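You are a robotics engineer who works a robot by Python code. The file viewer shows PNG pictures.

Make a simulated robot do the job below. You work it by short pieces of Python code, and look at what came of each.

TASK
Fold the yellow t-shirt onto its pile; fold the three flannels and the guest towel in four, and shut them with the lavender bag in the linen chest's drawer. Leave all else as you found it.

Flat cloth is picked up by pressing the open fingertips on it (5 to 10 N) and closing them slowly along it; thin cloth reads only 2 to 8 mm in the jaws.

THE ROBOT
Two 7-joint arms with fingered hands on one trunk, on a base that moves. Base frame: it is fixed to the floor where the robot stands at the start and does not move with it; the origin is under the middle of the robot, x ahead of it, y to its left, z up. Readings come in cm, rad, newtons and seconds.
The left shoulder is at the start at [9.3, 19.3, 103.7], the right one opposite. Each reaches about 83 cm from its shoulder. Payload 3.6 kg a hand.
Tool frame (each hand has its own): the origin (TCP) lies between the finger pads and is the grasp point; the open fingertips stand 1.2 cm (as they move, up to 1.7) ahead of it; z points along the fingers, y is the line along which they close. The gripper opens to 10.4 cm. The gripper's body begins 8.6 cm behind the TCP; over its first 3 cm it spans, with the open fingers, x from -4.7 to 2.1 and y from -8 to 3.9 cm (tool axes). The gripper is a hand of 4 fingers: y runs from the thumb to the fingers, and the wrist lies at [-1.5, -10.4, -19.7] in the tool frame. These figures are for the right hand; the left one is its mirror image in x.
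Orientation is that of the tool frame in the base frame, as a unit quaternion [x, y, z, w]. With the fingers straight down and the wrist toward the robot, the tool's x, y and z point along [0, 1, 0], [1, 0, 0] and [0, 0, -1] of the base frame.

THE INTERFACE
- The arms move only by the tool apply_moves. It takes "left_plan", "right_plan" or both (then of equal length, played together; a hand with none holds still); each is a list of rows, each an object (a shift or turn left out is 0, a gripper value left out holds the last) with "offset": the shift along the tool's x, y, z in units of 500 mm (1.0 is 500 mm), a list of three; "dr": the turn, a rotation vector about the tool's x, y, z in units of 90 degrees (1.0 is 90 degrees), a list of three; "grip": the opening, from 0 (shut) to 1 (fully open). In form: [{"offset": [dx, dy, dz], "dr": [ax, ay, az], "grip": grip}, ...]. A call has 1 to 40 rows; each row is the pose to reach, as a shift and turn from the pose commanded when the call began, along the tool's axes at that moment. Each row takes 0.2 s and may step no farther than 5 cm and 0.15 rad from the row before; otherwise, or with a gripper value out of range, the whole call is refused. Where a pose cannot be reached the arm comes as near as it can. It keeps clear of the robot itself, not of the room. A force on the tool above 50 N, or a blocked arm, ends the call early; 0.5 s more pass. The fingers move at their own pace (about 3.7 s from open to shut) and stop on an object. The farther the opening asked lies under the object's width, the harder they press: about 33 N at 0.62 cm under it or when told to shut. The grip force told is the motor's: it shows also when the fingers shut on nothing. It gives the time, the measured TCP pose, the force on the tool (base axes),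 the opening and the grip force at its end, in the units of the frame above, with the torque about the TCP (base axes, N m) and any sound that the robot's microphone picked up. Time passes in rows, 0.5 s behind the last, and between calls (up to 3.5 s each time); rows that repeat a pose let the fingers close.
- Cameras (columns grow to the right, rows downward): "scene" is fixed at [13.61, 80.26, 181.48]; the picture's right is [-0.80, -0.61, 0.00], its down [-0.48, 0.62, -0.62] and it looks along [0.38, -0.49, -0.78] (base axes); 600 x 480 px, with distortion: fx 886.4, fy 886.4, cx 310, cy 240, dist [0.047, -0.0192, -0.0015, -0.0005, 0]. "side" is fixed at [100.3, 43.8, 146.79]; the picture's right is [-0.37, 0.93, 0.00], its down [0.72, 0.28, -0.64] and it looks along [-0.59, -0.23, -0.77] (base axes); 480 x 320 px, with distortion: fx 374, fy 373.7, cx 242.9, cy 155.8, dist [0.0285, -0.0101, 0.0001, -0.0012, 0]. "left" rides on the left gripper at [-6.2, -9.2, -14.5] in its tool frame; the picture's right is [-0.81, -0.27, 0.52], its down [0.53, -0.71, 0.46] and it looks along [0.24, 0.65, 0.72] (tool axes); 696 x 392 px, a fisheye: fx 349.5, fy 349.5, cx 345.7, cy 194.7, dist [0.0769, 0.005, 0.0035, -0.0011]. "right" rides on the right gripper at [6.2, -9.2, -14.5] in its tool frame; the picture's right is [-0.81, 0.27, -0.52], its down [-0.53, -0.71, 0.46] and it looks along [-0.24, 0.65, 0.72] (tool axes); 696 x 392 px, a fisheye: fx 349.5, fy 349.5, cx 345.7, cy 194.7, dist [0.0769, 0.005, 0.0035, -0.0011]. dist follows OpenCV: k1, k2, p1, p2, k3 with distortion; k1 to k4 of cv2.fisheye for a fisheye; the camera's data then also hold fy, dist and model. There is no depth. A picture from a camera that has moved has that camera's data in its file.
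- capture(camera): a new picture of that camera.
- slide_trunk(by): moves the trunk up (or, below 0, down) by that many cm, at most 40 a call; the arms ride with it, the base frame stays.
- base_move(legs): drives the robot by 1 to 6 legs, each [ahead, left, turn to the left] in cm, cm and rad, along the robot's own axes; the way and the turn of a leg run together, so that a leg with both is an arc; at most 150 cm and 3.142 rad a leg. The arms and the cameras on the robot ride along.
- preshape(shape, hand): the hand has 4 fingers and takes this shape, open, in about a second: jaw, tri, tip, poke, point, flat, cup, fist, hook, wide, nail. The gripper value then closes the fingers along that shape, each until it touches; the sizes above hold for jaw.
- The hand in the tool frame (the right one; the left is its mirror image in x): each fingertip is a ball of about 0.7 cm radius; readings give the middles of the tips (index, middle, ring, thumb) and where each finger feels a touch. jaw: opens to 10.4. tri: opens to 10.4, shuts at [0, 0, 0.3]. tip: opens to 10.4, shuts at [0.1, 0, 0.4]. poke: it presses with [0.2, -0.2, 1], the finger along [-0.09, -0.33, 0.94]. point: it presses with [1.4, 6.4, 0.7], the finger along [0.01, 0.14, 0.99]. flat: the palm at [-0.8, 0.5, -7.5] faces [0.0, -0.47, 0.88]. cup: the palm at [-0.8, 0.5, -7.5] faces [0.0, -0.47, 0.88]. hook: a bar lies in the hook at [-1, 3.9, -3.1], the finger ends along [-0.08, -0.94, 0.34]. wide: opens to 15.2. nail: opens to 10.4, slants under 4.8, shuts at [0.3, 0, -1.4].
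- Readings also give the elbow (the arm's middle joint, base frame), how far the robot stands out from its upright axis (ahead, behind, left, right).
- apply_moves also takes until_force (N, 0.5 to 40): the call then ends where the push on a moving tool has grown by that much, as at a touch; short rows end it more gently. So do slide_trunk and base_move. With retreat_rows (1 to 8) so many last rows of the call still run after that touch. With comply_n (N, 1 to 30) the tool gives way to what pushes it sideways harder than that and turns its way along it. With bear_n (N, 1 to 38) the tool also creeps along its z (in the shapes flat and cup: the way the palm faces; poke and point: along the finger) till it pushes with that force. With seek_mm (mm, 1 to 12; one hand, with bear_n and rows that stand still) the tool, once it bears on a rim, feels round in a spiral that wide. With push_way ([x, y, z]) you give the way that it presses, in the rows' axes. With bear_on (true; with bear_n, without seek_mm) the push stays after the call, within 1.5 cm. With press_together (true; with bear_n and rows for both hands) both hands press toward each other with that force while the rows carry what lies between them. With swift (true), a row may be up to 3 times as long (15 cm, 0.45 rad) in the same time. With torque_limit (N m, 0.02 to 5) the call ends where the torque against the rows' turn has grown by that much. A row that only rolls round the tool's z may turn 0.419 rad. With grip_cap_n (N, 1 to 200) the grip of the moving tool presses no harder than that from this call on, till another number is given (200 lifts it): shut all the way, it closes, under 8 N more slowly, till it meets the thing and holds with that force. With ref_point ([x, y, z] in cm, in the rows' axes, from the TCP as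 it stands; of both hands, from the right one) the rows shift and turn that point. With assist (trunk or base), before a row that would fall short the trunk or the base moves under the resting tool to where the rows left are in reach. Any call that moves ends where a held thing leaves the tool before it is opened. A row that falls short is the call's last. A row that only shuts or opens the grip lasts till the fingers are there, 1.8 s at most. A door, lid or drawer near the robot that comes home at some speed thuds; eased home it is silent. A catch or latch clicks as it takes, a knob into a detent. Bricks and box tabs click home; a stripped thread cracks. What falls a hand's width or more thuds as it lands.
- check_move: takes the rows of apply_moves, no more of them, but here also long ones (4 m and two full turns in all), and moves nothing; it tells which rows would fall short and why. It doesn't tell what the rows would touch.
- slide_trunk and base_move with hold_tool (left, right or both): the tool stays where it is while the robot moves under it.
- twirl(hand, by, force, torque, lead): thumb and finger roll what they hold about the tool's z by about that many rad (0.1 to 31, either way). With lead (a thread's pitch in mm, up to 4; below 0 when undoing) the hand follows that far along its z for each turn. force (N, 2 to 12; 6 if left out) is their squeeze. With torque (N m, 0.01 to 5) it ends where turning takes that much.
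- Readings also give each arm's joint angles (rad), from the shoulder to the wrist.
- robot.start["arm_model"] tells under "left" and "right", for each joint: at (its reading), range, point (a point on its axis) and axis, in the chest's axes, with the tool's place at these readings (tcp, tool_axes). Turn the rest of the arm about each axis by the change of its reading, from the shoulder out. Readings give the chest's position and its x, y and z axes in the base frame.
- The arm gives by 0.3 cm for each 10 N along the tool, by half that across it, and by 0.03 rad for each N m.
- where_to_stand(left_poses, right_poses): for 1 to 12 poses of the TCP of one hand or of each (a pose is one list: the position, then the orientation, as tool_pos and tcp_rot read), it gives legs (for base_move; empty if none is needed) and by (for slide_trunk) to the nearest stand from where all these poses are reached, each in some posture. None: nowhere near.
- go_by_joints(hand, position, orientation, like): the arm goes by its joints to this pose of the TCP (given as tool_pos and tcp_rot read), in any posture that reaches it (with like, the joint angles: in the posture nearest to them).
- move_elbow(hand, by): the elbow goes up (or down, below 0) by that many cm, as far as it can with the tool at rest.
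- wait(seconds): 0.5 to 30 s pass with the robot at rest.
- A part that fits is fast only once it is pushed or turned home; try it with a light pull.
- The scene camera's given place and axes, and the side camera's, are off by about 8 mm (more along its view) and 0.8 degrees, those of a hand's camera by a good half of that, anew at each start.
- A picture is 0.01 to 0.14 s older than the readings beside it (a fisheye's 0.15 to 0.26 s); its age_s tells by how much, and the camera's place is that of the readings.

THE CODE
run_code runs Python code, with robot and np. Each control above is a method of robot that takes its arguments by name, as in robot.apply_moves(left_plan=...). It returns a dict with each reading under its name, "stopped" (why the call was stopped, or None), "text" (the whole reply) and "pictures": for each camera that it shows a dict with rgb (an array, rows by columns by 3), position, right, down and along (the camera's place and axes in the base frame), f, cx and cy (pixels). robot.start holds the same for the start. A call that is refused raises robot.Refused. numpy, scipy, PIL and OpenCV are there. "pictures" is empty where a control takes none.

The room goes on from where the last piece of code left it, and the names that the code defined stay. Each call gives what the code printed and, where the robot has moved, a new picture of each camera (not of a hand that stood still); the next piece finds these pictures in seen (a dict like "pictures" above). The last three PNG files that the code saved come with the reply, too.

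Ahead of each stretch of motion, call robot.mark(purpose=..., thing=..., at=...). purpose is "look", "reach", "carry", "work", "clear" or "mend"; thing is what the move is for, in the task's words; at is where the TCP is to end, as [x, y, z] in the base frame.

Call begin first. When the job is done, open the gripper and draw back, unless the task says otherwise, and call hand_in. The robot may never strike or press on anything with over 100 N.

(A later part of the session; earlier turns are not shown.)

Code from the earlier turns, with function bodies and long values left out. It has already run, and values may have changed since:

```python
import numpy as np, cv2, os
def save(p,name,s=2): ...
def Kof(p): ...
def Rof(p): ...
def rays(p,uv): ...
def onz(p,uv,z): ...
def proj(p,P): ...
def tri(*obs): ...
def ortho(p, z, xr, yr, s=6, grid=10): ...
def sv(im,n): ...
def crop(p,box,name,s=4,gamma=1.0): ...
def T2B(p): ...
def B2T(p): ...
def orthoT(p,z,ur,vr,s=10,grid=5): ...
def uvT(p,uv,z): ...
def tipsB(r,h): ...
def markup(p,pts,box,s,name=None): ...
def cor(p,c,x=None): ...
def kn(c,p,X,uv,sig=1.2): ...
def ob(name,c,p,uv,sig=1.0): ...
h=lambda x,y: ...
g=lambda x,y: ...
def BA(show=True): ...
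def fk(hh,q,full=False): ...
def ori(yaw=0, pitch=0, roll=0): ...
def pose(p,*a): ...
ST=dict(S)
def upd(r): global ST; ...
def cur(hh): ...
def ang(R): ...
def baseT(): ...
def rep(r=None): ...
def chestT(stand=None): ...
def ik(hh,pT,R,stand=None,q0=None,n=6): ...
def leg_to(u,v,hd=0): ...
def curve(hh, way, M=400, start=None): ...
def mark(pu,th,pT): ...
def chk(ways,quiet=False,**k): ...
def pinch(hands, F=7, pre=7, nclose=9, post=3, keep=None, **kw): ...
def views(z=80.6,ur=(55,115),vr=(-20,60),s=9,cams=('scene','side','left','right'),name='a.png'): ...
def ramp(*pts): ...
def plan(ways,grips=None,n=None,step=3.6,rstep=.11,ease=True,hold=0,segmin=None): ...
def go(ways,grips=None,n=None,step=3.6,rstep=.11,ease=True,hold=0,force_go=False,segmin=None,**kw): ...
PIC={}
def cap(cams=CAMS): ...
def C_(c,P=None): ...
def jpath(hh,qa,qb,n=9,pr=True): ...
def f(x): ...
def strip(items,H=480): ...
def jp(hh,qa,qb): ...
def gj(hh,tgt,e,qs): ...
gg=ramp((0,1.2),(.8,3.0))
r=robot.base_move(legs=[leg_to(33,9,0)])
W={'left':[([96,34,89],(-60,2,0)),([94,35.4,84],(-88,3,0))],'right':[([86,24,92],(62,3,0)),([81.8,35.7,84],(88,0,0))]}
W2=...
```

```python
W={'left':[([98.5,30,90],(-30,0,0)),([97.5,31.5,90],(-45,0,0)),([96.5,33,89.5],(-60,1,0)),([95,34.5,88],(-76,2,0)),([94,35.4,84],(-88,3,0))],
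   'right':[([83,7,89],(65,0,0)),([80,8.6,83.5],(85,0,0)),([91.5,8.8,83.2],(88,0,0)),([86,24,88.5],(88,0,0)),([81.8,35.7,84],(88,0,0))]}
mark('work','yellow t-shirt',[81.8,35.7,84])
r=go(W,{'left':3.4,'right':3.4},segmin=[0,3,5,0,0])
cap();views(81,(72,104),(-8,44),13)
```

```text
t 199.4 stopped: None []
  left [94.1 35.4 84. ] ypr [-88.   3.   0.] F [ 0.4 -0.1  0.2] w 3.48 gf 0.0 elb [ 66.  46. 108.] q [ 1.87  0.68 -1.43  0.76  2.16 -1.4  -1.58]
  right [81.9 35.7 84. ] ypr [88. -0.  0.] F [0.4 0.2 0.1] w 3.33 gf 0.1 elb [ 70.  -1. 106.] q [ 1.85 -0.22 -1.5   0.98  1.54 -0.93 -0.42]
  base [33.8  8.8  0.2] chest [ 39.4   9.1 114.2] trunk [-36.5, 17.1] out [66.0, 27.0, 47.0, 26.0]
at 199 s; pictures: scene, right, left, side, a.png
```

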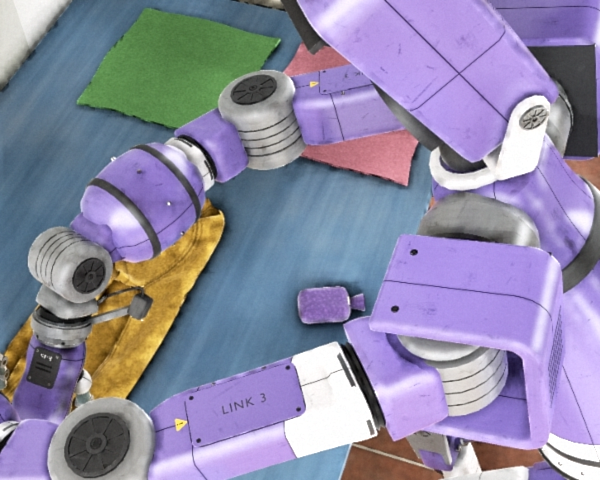

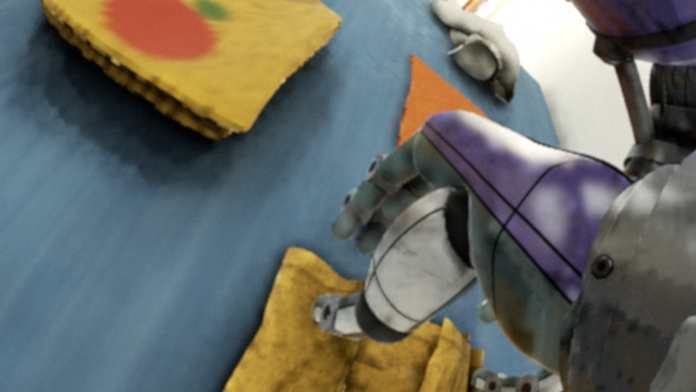

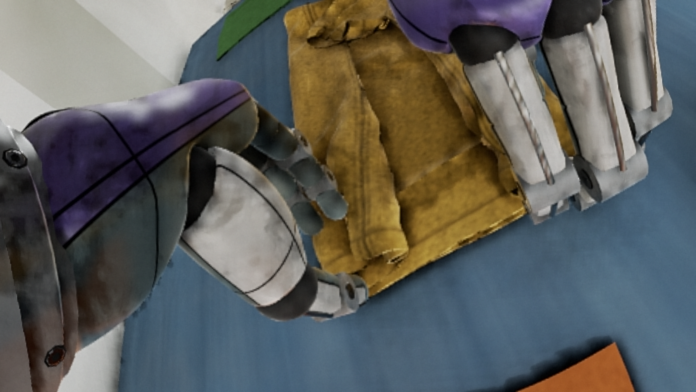

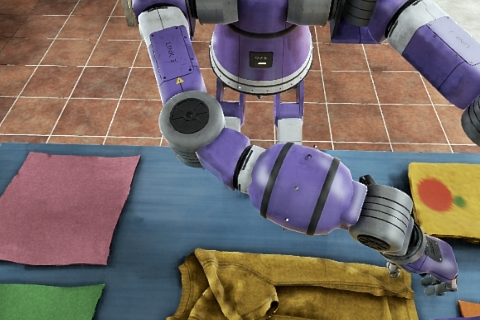

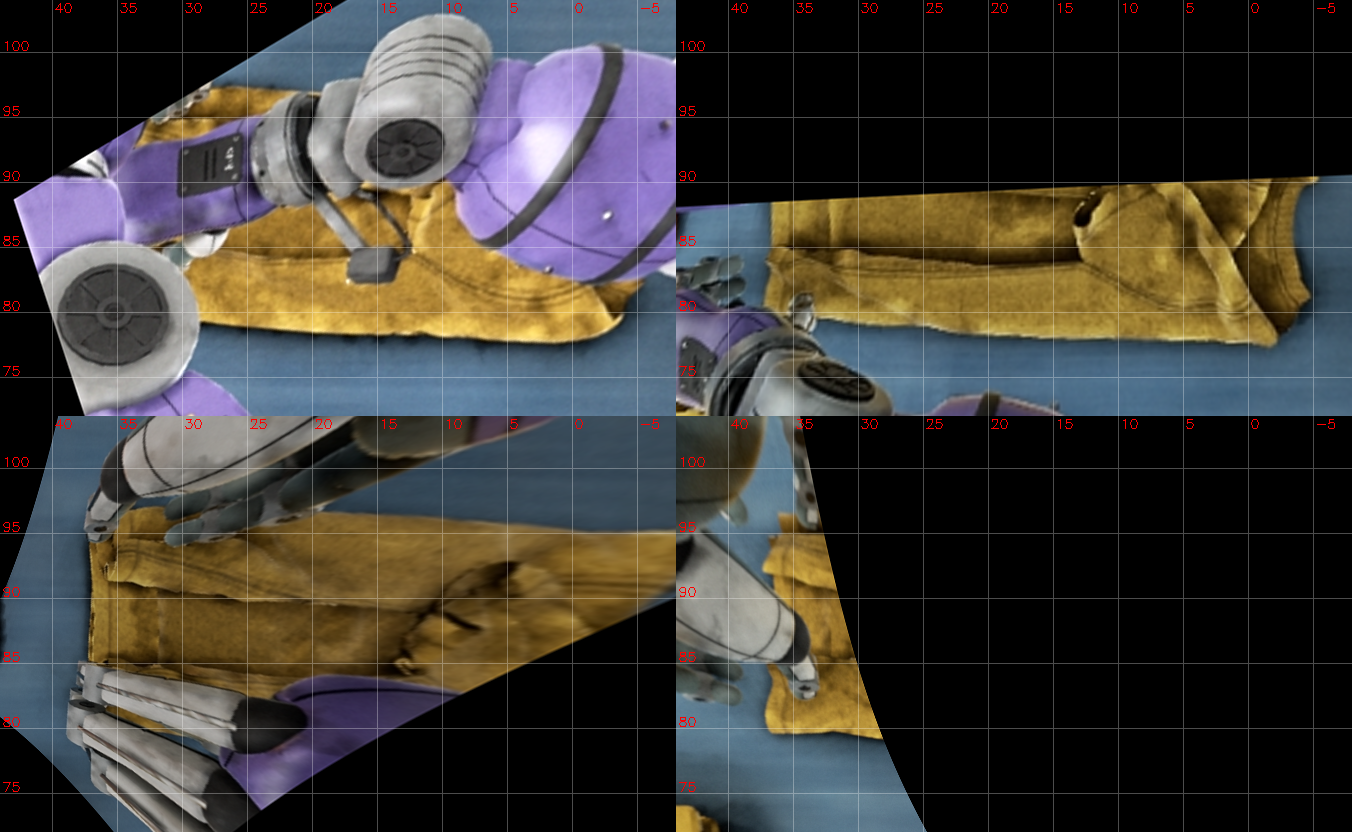

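```python
r=go({'left':[([93.9,35.4,82.3],(-88,3,0))],'right':[([81.9,35.6,82.3],(88,0,0))]},n=2,ease=False)
r=pinch(['left','right'],F=8,pre=6,nclose=9,post=2,keep={'left':.7,'right':-.7},grip_cap_n=16)
cap()
sv(strip([(PIC['left'],(220,100,600,392)),(PIC['right'],(136,130,516,392))],520),'b.png')
```

```text
t 200.3 stopped: None []
  left [93.9 35.4 82.3] ypr [-88.   3.   0.] F [-0.  -0.3  0.3] w 3.48 gf 0.1 elb [ 66.  46. 107.] q [ 1.84  0.68 -1.42  0.74  2.15 -1.38 -1.61]
  right [81.9 35.6 82.4] ypr [88.  0. -0.] F [ 0.4 -0.   0. ] w 3.33 gf 0.0 elb [ 70.  -1. 105.] q [ 1.81 -0.22 -1.51  0.97  1.52 -0.91 -0.45]
  base [33.8  8.8  0.2] chest [ 39.4   9.1 114.2] trunk [-36.5, 17.1] out [66.0, 27.0, 47.0, 26.0]
t 204.3 stopped: None []
  left [93.9 34.3 81.4] ypr [-88.   3.  -0.] F [-0.7  1.9  8.4] w 1.04 gf 16.5 elb [ 67.  45. 106.] q [ 1.82  0.65 -1.41  0.73  2.14 -1.37 -1.61]
  right [81.8 34.7 81.3] ypr [88.  1. -1.] F [1.7 1.5 7.7] w 0.68 gf 16.6 elb [ 70.  -2. 104.] q [ 1.79 -0.18 -1.51  1.01  1.5  -0.89 -0.45]
  base [33.8  8.8  0.2] chest [ 39.3   9.1 114.2] trunk [-36.5, 17.1] out [66.0, 27.0, 46.0, 26.0]
at 204 s; pictures: scene, right, left, side, b.png
```

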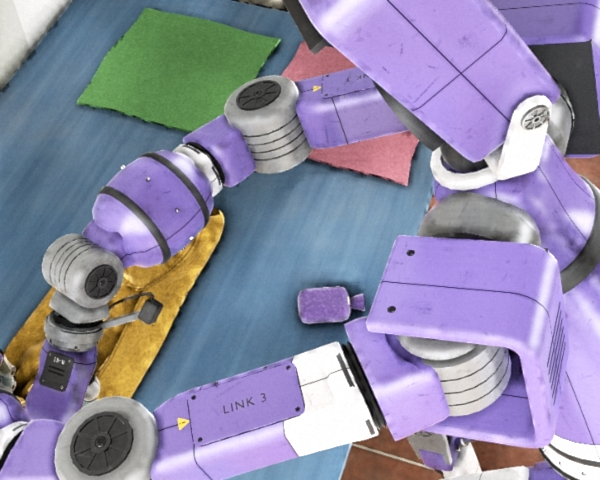

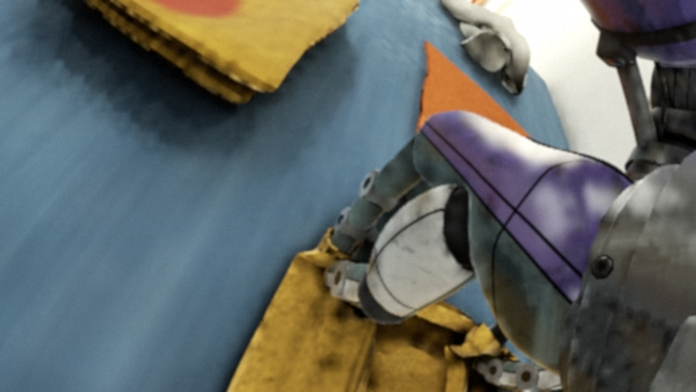

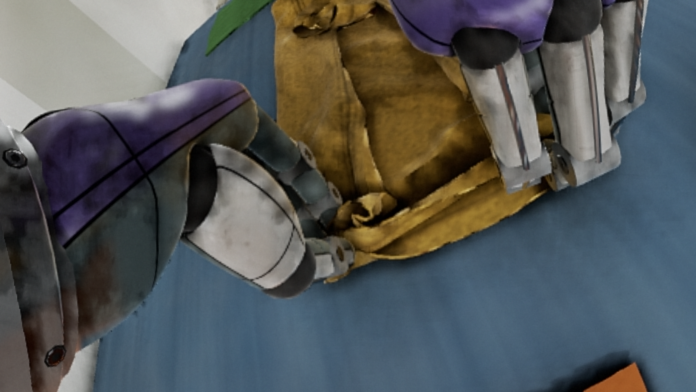

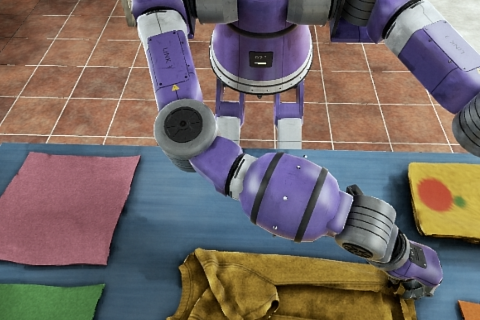

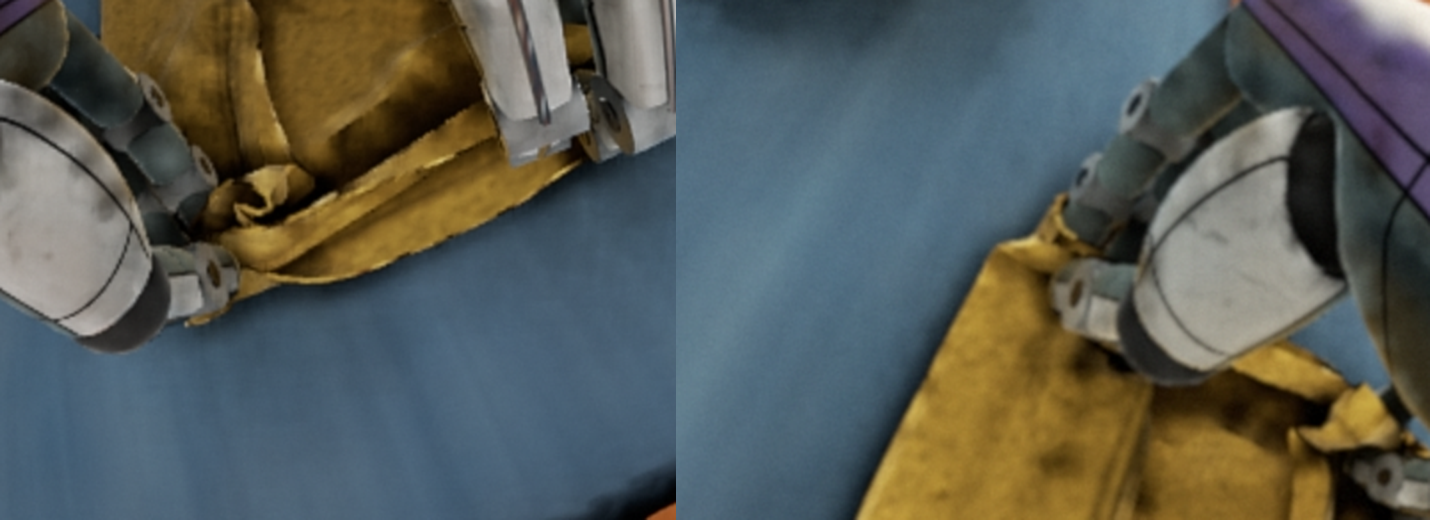

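```python
W={'left':[([93.7,31,88],(-88,1,0)),([93.2,18,96.5],(-85,-6,0)),([92.5,6,92],(-82,-12,0)),([92.2,0.2,84.8],(-80,-16,0))],
   'right':[([81.6,31.3,88],(88,4,0)),([81,18.2,96.5],(88,15,0)),([80.3,6,92],(88,25,0)),([80,0.2,84.8],(88,30,0))]}
mark('work','yellow t-shirt',[92.2,0.2,84.8])
r=go(W,step=3)
cap();views(81.5,(70,102),(-12,28),16)
```

```text
t 208.4 stopped: None []
  left [92.2  0.2 84.6] ypr [-80. -16.  -0.] F [0.2 0.2 0. ] w 0.57 gf 16.2 elb [ 72.  25. 110.] q [ 2.01 -0.02 -1.65  0.83  1.76 -1.14 -0.6 ]
  right [80.1  0.  84.9] ypr [88. 29.  1.] F [0.5 0.3 0.4] w 0.21 gf 15.6 elb [ 57. -34. 100.] q [ 1.32  0.94 -1.01  1.7   2.22 -0.93 -1.31]
  base [33.8  8.8  0.2] chest [ 39.4   9.1 114.2] trunk [-36.5, 17.1] out [65.0, 27.0, 26.0, 51.0]
at 208 s; pictures: scene, right, left, side, a.png
```

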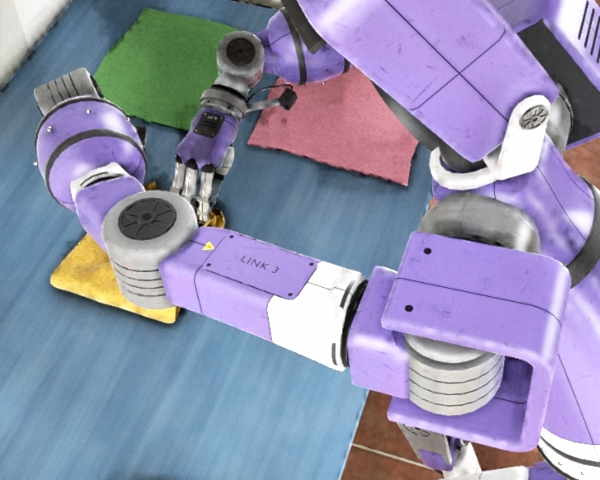

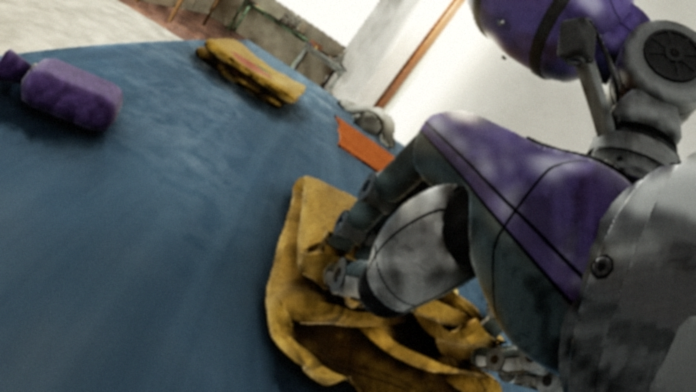

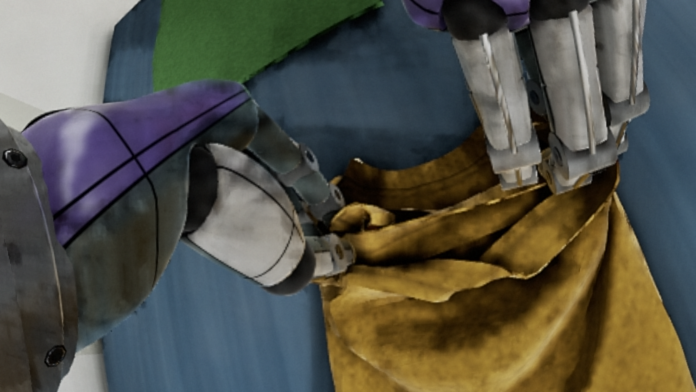

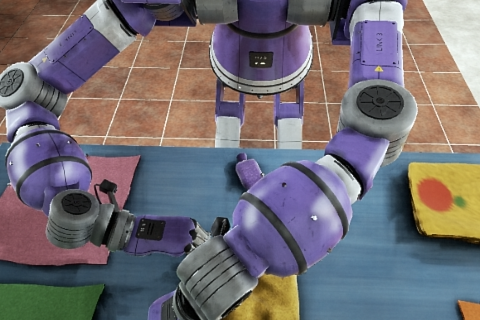

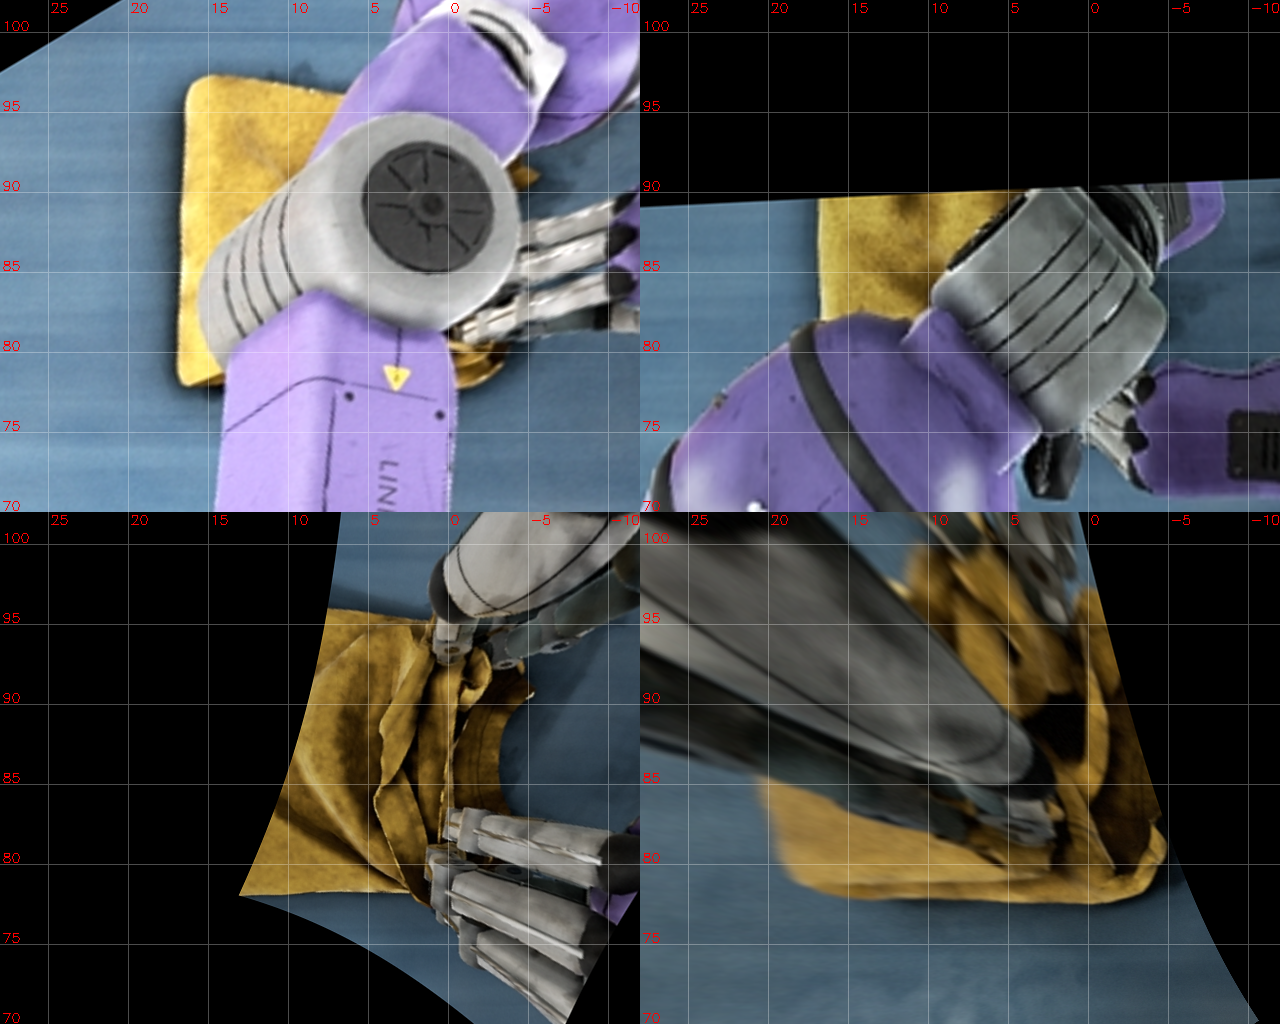

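```python
W={'left':[([92.2,-1,84.3],(-80,-12,0)),([91.8,-4.5,83.9],(-80,0,0)),([92.5,-2,91],(-82,2,0)),([93.8,13,90],(-88,3,0)),([94,15.3,85.3],(-90,4,0))],
   'right':[([80,-1.2,84.4],(88,22,0)),([80.8,-4.8,83.7],(88,3,0)),([80.5,-2,91],(88,0,0)),([80.3,13,90],(90,-1,0)),([80.3,15.6,85.3],(90,-1.5,0))]}
gg=ramp((0,1.2),(.8,2.8),(3,2.8),(4.3,4.6))
mark('reach','yellow t-shirt',[94,15.3,85.3])
r=go(W,{'left':gg,'right':gg},segmin=[4,2,0,0,0])
cap();views(81.5,(70,102),(-12,28),16)
```

```text
t 212.4 stopped: None []
  left [93.9 15.2 85.4] ypr [-90.   4.   0.] F [ 0.2 -0.2  0.2] w 4.58 gf 0.1 elb [ 70.  40. 107.] q [ 1.87  0.47 -1.41  1.05  2.   -1.16 -1.15]
  right [80.2 15.6 85.4] ypr [90. -1. -0.] F [0.4 0.1 0.1] w 4.47 gf 0.1 elb [ 69. -21. 103.] q [ 1.75  0.43 -1.36  1.7   1.49 -1.08 -0.4 ]
  base [33.7  8.7  0.2] chest [ 39.4   9.1 114.2] trunk [-36.5, 17.1] out [67.0, 27.0, 38.0, 36.0]
at 212 s; pictures: scene, right, left, side, a.png
```

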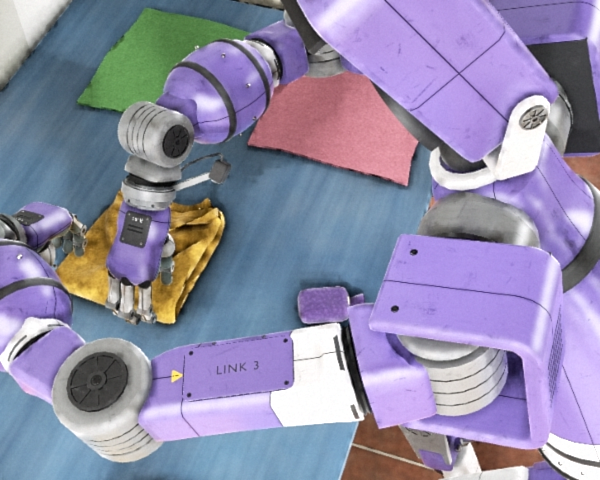

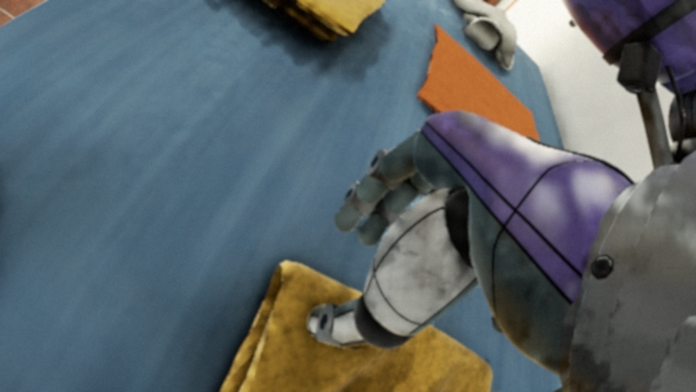

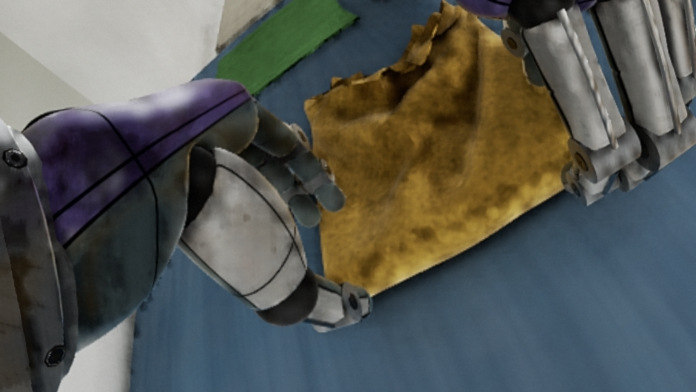

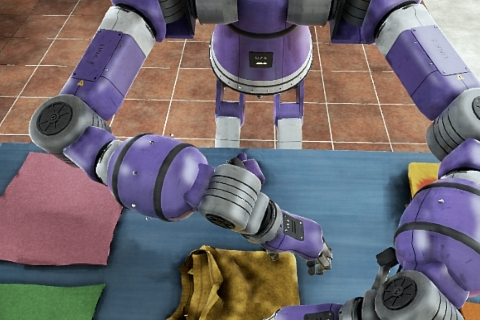

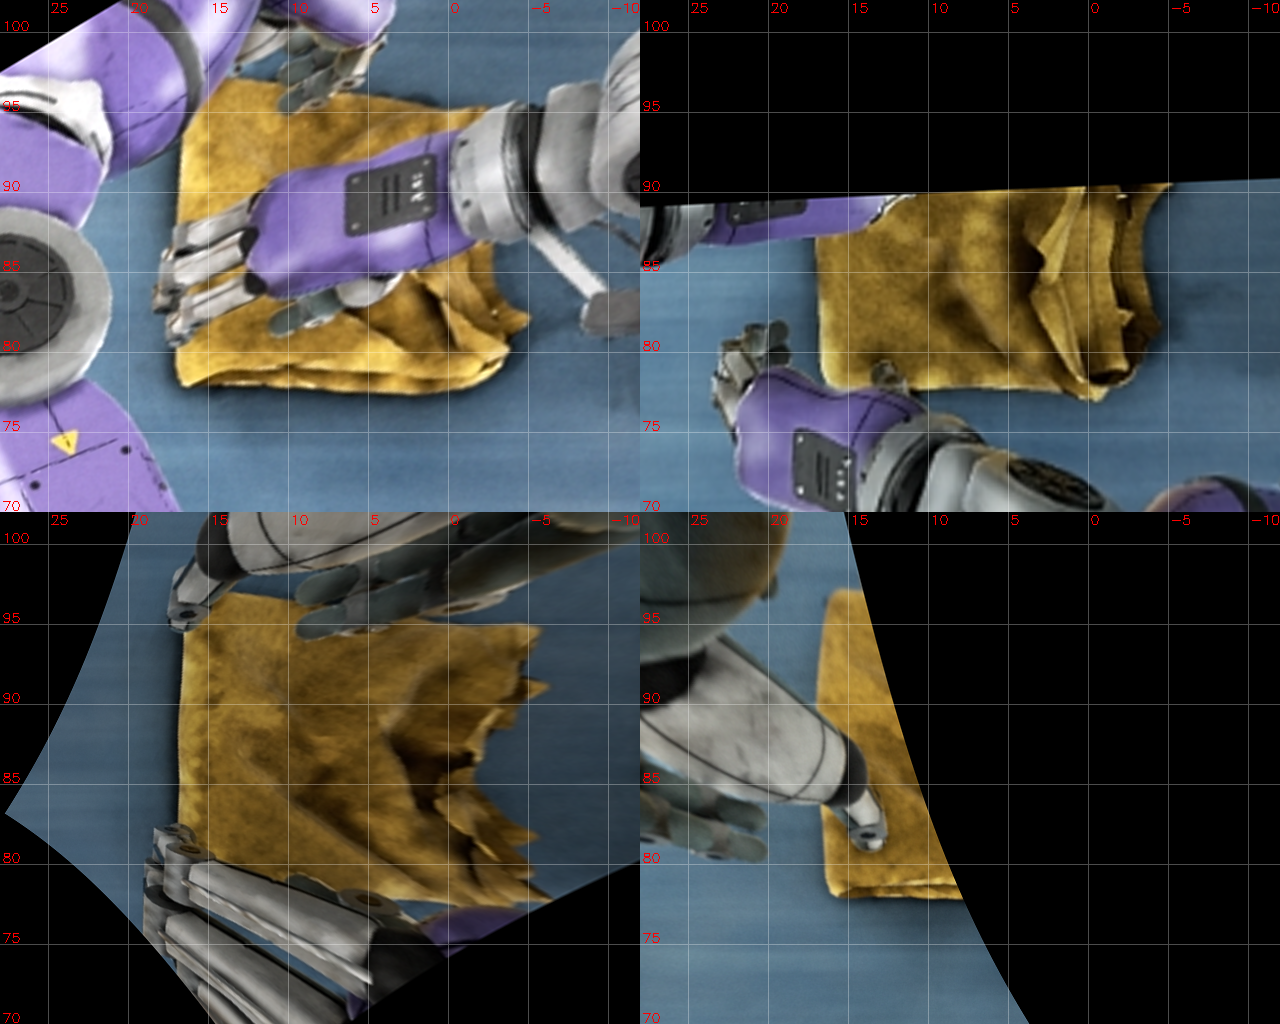

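```python
mark('work','yellow t-shirt',[94,13.8,81.4])
r=go({'left':[([94.1,15.2,82.6],(-90,4,0))],'right':[([80.4,15.5,82.6],(90,-1.5,0))]},n=2,ease=False)
r=pinch(['left','right'],F=8,pre=7,nclose=11,post=2,keep={'left':.8,'right':-.8},grip_cap_n=20)
cap()
sv(strip([(PIC['left'],(220,100,600,392)),(PIC['right'],(136,130,516,392))],520),'b.png')
```

```text
t 213.3 stopped: None []
  left [94.1 15.2 82.6] ypr [-90.   4.  -0.] F [ 0.1 -0.   0.1] w 4.58 gf 0.1 elb [ 70.  39. 105.] q [ 1.82  0.43 -1.4   0.97  2.   -1.16 -1.23]
  right [80.4 15.6 82.7] ypr [90. -1. -0.] F [0.6 0.2 0.3] w 4.47 gf 0.1 elb [ 69. -20. 102.] q [ 1.71  0.42 -1.38  1.66  1.46 -1.05 -0.44]
  base [33.8  8.8  0.2] chest [ 39.4   9.1 114.2] trunk [-36.5, 17.1] out [67.0, 27.0, 37.0, 36.0]
t 217.8 stopped: None []
  left [94.1 13.5 81.7] ypr [-90.   4.  -0.] F [-0.6  1.8  8.5] w 1.22 gf 20.2 elb [ 70.  38. 105.] q [ 1.8   0.39 -1.39  0.94  1.98 -1.14 -1.22]
  right [80.5 14.  81.8] ypr [90. -1. -0.] F [2.2 2.1 8.4] w 0.42 gf 19.7 elb [ 68. -21. 102.] q [ 1.69  0.46 -1.37  1.67  1.46 -1.04 -0.47]
  base [33.7  8.8  0.2] chest [ 39.3   9.1 114.2] trunk [-36.5, 17.1] out [67.0, 27.0, 36.0, 37.0]
at 218 s; pictures: scene, right, left, side, b.png
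```

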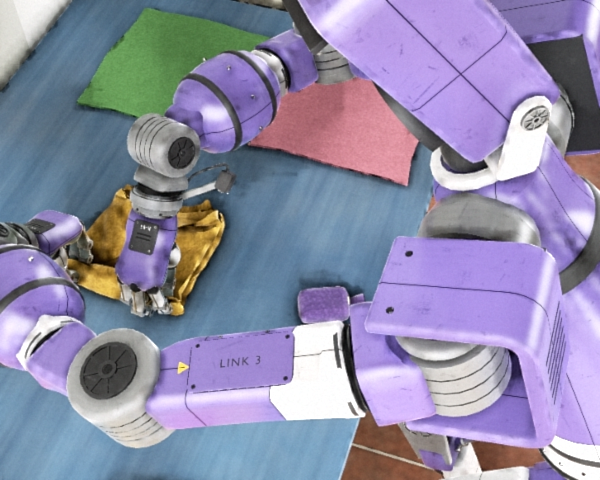

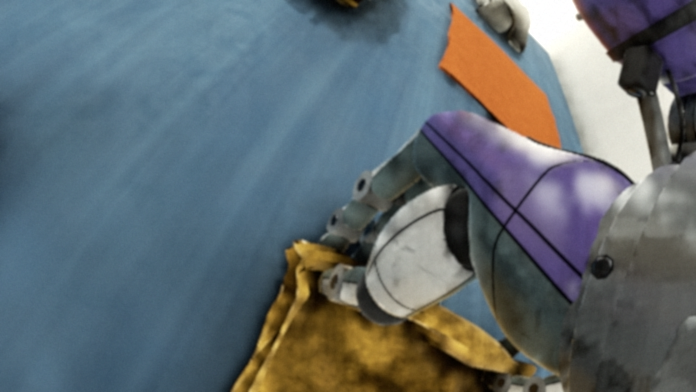

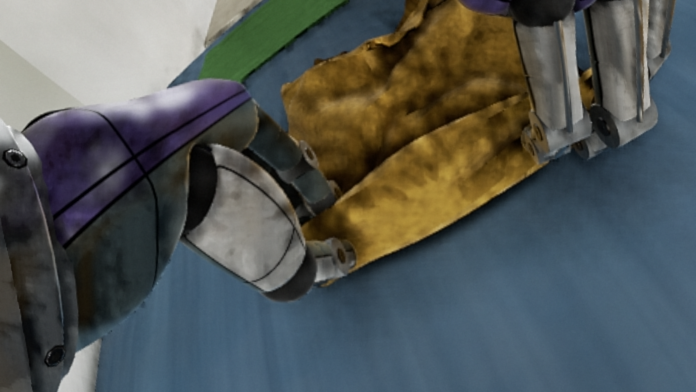

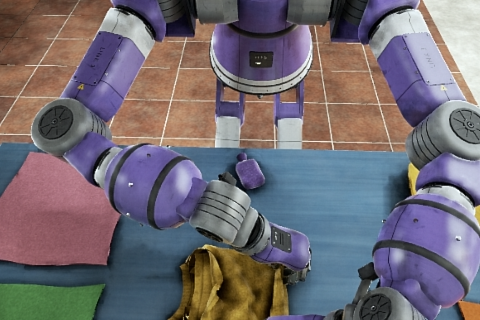

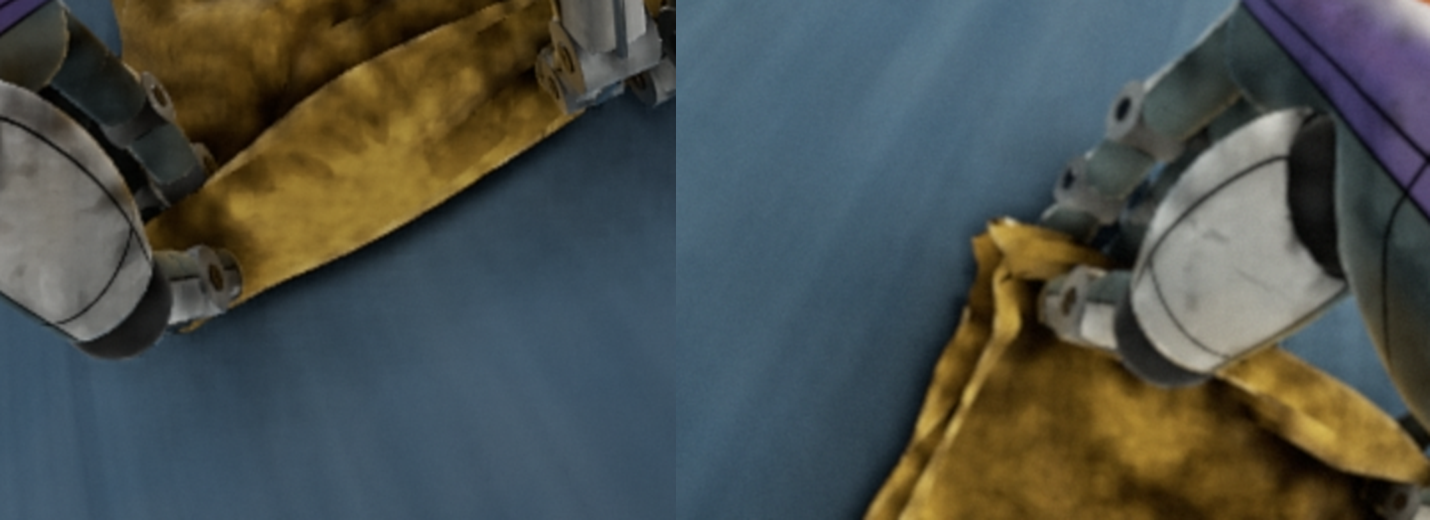

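```python
print(ST['left_fingertips'],ST['right_fingertips'])
mark('carry','yellow t-shirt',[94,8,92])
r=go({'left':[([94.1,12.5,86],(-90,2,0)),([93.8,9.5,92],(-88,0,0))],'right':[([80.4,12.8,86],(90,0,0)),([80.1,9.5,92],(90,0,0))]},step=2.5)
print(ST['left_fingertips'],ST['right_fingertips'])
cap()
```

```text
[[-0.56, 1.2, 0.39], [1.01, 1.29, 0.26], [2.74, 0.8, 0.0], [-0.26, -0.58, -0.02]] [[0.75, 0.76, 0.42], [-1.05, 0.86, 0.37], [-2.82, 0.5, 0.12], [0.08, -1.02, 0.2]]
t 220.0 stopped: None []
  left [93.8  9.4 91.9] ypr [-88.   0.  -0.] F [-0.1 -0.2 -0.3] w 0.68 gf 19.8 elb [ 71.  36. 110.] q [ 2.    0.35 -1.42  1.07  1.93 -1.2  -0.92]
  right [80.1  9.4 92. ] ypr [90. -0.  0.] F [ 0.8  0.4 -0.2] w 0.26 gf 19.8 elb [ 68. -26. 106.] q [ 1.83  0.61 -1.25  1.82  1.64 -1.19 -0.44]
  base [33.7  8.8  0.2] chest [ 39.4   9.1 114.2] trunk [-36.5, 17.1] out [67.0, 27.0, 34.0, 42.0]
[[-0.81, 1.14, 0.53], [1.08, 1.17, 0.35], [2.84, 0.44, 0.13], [-0.19, -0.58, 0.17]] [[0.39, 0.76, 0.47], [-1.2, 0.79, 0.35], [-2.82, 0.27, 0.11], [-0.07, -1.02, 0.15]]
at 221 s; pictures: scene, right, left, side
```

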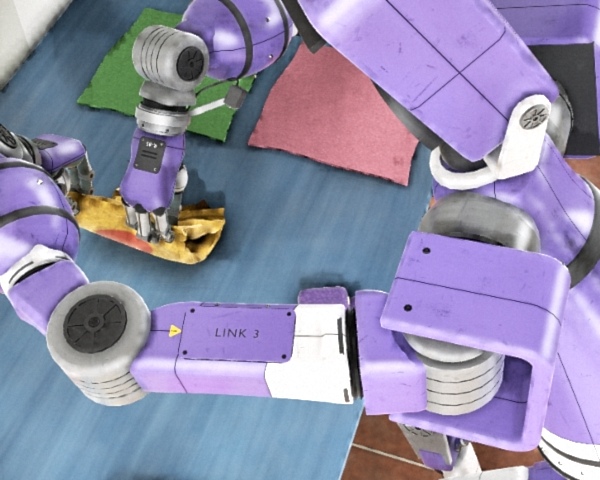

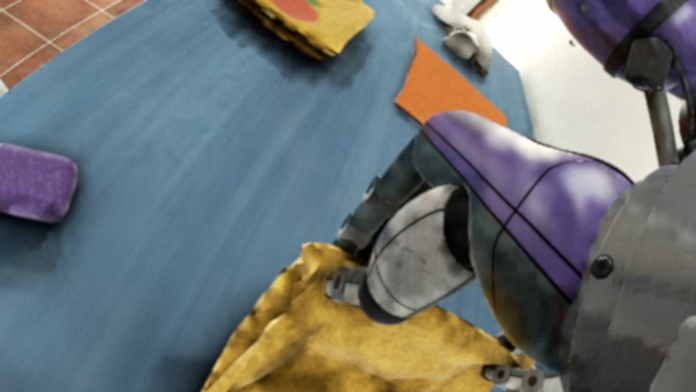

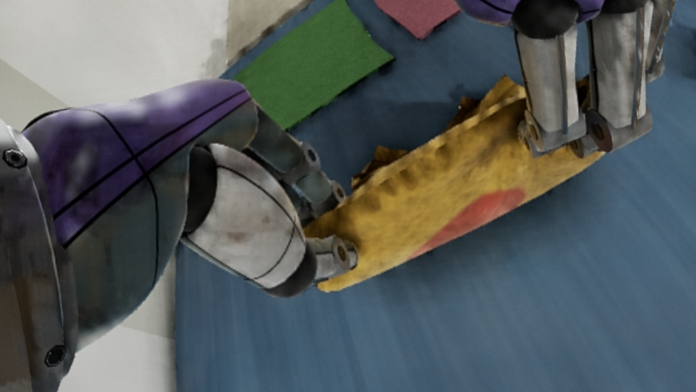

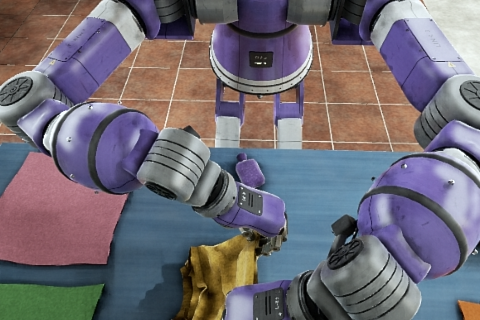

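```python
mark('carry','yellow t-shirt',[72.8,69,107])
r=go({'left':[([93,6,100],(-88,0,0)),([92.5,8,107.5],(-88,0,0))],'right':[([79.4,6,100],(90,0,0)),([78.9,8,107.5],(90,0,0))]},step=3)
r=robot.base_move(legs=[leg_to(17,47,0)]);rep(r)
cap()
```

```text
t 223.4 stopped: None []
  left [ 92.4   8.  107.5] ypr [-88.  -0.  -0.] F [ 0.2 -0.2 -0.2] w 0.68 gf 20.4 elb [ 71.  35. 119.] q [ 2.26  0.29 -1.34  1.02  2.   -1.42 -0.76]
  right [ 79.    8.  107.5] ypr [90. -0.  0.] F [ 0.5  0.3 -0.3] w 0.26 gf 19.3 elb [ 69. -25. 114.] q [ 2.09  0.59 -1.1   1.77  1.88 -1.42 -0.34]
  base [33.7  8.8  0.2] chest [ 39.4   9.1 114.3] trunk [-36.5, 17.1] out [65.0, 27.0, 33.0, 42.0]
t 227.3 stopped: None []
  left [ 75.8  45.9 107.5] ypr [-88.  -0.  -0.] F [-0.1  0.  -0.2] w 0.68 gf 20.3 elb [ 55.  73. 119.] q [ 2.26  0.29 -1.34  1.02  2.   -1.42 -0.76]
  right [ 62.3  46.  107.5] ypr [90. -0.  0.] F [ 0.5  0.5 -0.4] w 0.26 gf 19.8 elb [ 52.  13. 114.] q [ 2.09  0.59 -1.1   1.77  1.88 -1.42 -0.33]
  base [16.9 47.3 -0.2] chest [ 22.7  47.2 114.3] trunk [-36.6, 17.0] out [65.0, 27.0, 33.0, 42.0]
at 228 s; pictures: scene, right, left, side
```

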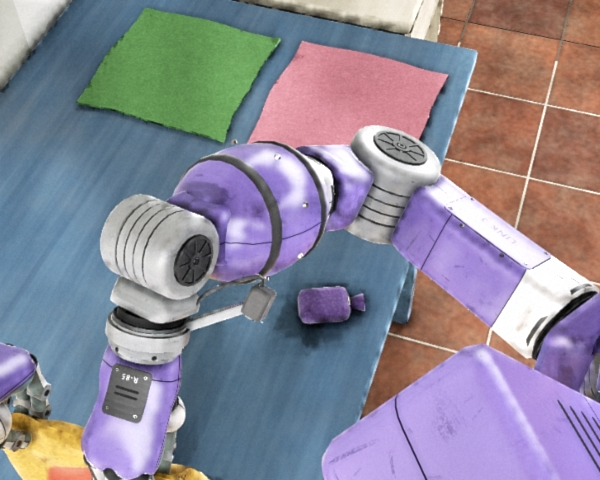

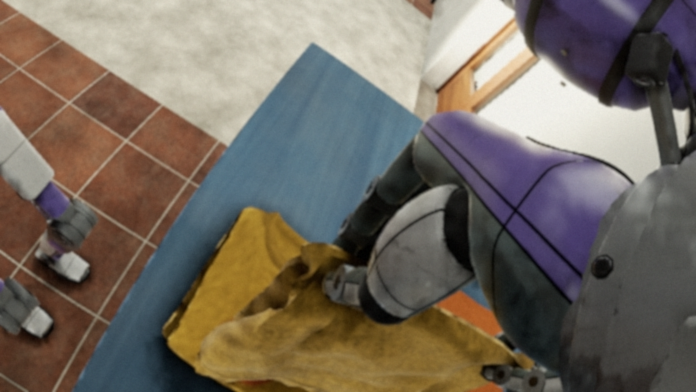

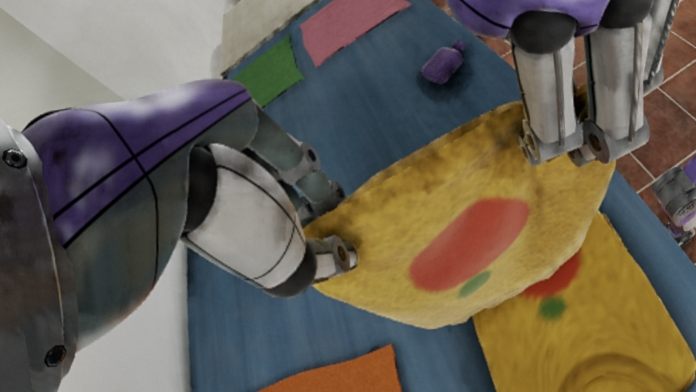

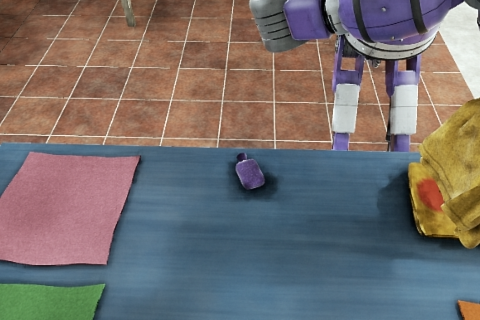

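```python
W={'left':[([73.6,68,107],(-90,0,0)),([73.6,72,100.3],(-90,0,0)),([73.2,62,98.5],(-90,-8,0)),([72.7,52,93],(-90,-18,0)),([72.2,43.1,87],(-92,-28,0))],
   'right':[([60,68.6,107],(90,0,0)),([60,72.6,100.3],(90,0,0)),([59.6,62.6,98.5],(90,10,0)),([59.1,52.6,93],(90,20,0)),([58.6,43.8,87],(88,30,0))]}
mark('carry','yellow t-shirt',[72.2,43.1,87])
r=go(W,step=3)
cap();views(84.5,(50,82),(32,72),16,cams=('side','left','right'))
```

```text
t 233.8 stopped: None []
  left [72.3 43.  87. ] ypr [-92. -28.   0.] F [-0.1  0.3  0.2] w 0.62 gf 20.1 elb [ 56.  66. 112.] q [ 2.05  0.07 -1.62  1.07  1.64 -1.37 -0.61]
  right [58.6 43.7 87. ] ypr [88. 30. -0.] F [0.6 1.1 0.9] w 0.16 gf 20.1 elb [ 40.   3. 102.] q [ 1.42  0.98 -1.2   1.97  2.14 -0.68 -1.13]
  base [16.9 47.3 -0.2] chest [ 22.8  47.1 114.3] trunk [-36.6, 17.0] out [62.0, 27.0, 26.0, 51.0]
at 234 s; pictures: scene, right, left, side, a.png
```

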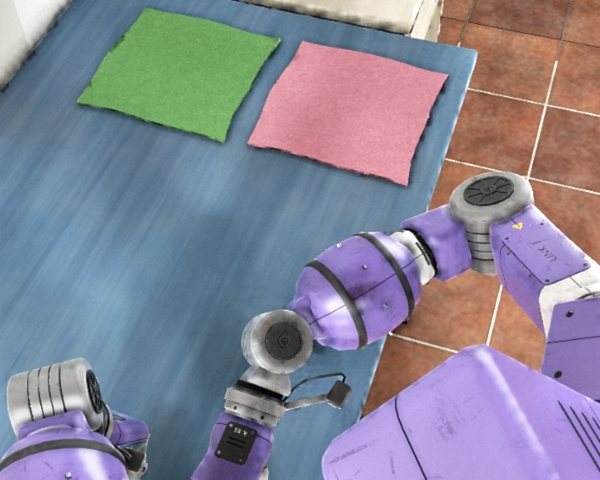

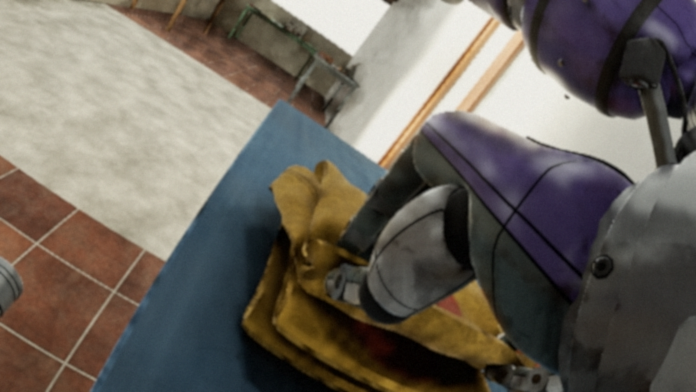

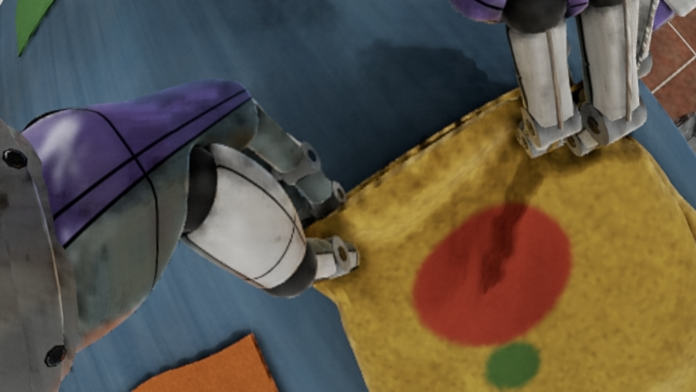

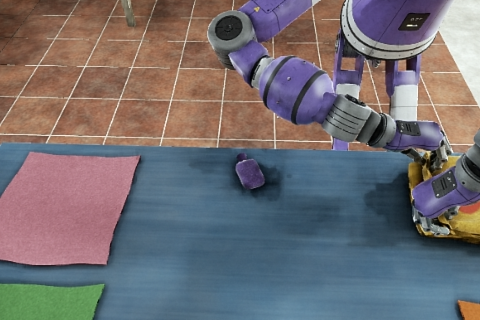

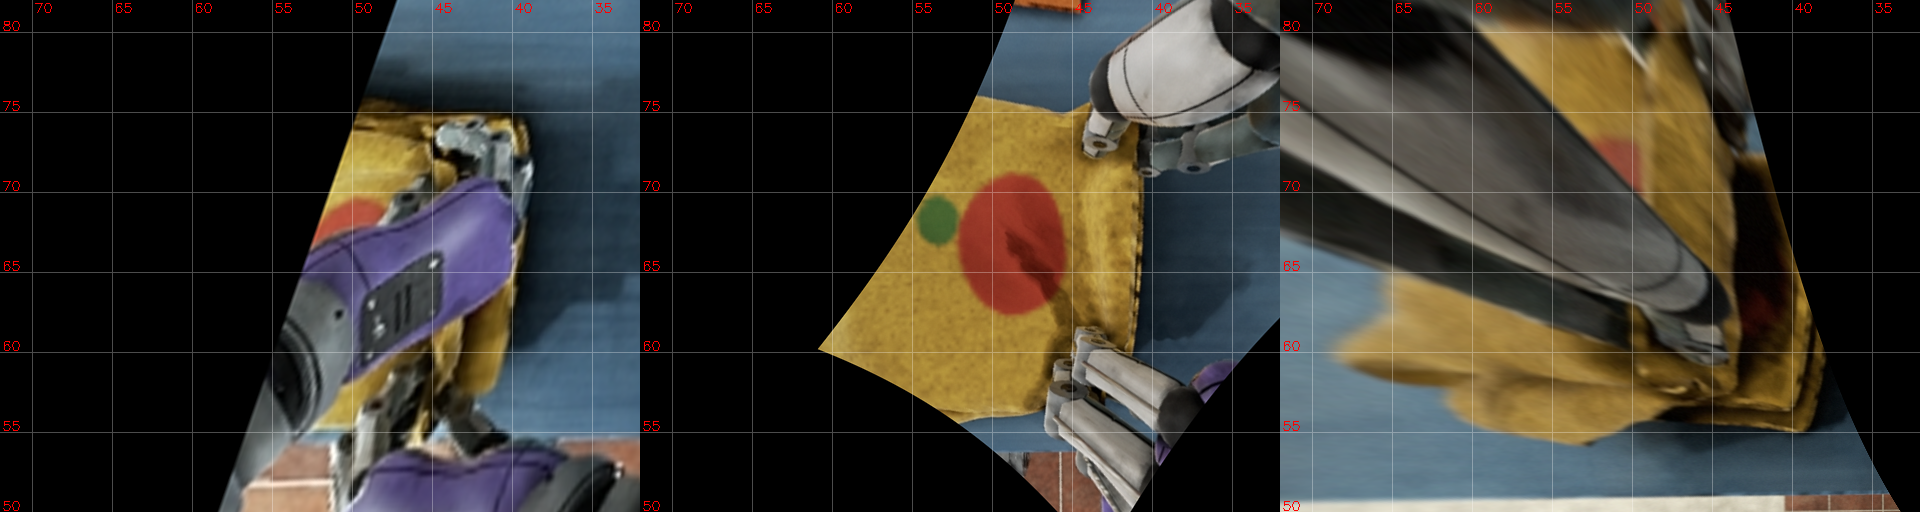

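```python
W={'left':[([72.5,42.5,86.3],(-92,-28,0)),([72.5,41.4,86.3],(-92,-24,0)),([72.6,38.3,86.8],(-90,-12,0)),([74,38,96],(-70,0,0)),([76,50,104],(-30,0,0))],
   'right':[([58.9,43,86.3],(88,30,0)),([58.9,41.9,86.3],(88,25,0)),([59,38.8,86.8],(86,10,0)),([60,36,96],(70,0,0)),([65,35,101],(40,0,0))]}
gg=lambda s: None if s<1 else float(np.interp(s,[1,1.8],[1.2,3.0]))
mark('clear','yellow t-shirt',[76,50,104])
r=go(W,{'left':gg,'right':gg},segmin=[2,4,2,0,0])
cap();views(85.5,(50,82),(32,72),14,cams=('side','left','right'))
```

```text
t 239.0 stopped: None []
  left [ 76.  50. 104.] ypr [-30.   0.  -0.] F [ 0.1 -0.3  0.1] w 2.86 gf 0.0 elb [ 52.  80. 119.] q [ 2.29  0.56 -1.5   1.62  1.39 -1.18  0.6 ]
  right [ 65.   34.9 101. ] ypr [40. -0.  0.] F [0.6 0.4 0. ] w 3.07 gf 0.0 elb [ 44.   3. 114.] q [ 2.12  1.   -1.34  2.12  1.44 -1.2   0.46]
  base [16.9 47.3 -0.2] chest [ 22.8  47.1 114.3] trunk [-36.6, 17.0] out [66.0, 27.0, 40.0, 51.0]
at 239 s; pictures: scene, right, left, side, a.png
```

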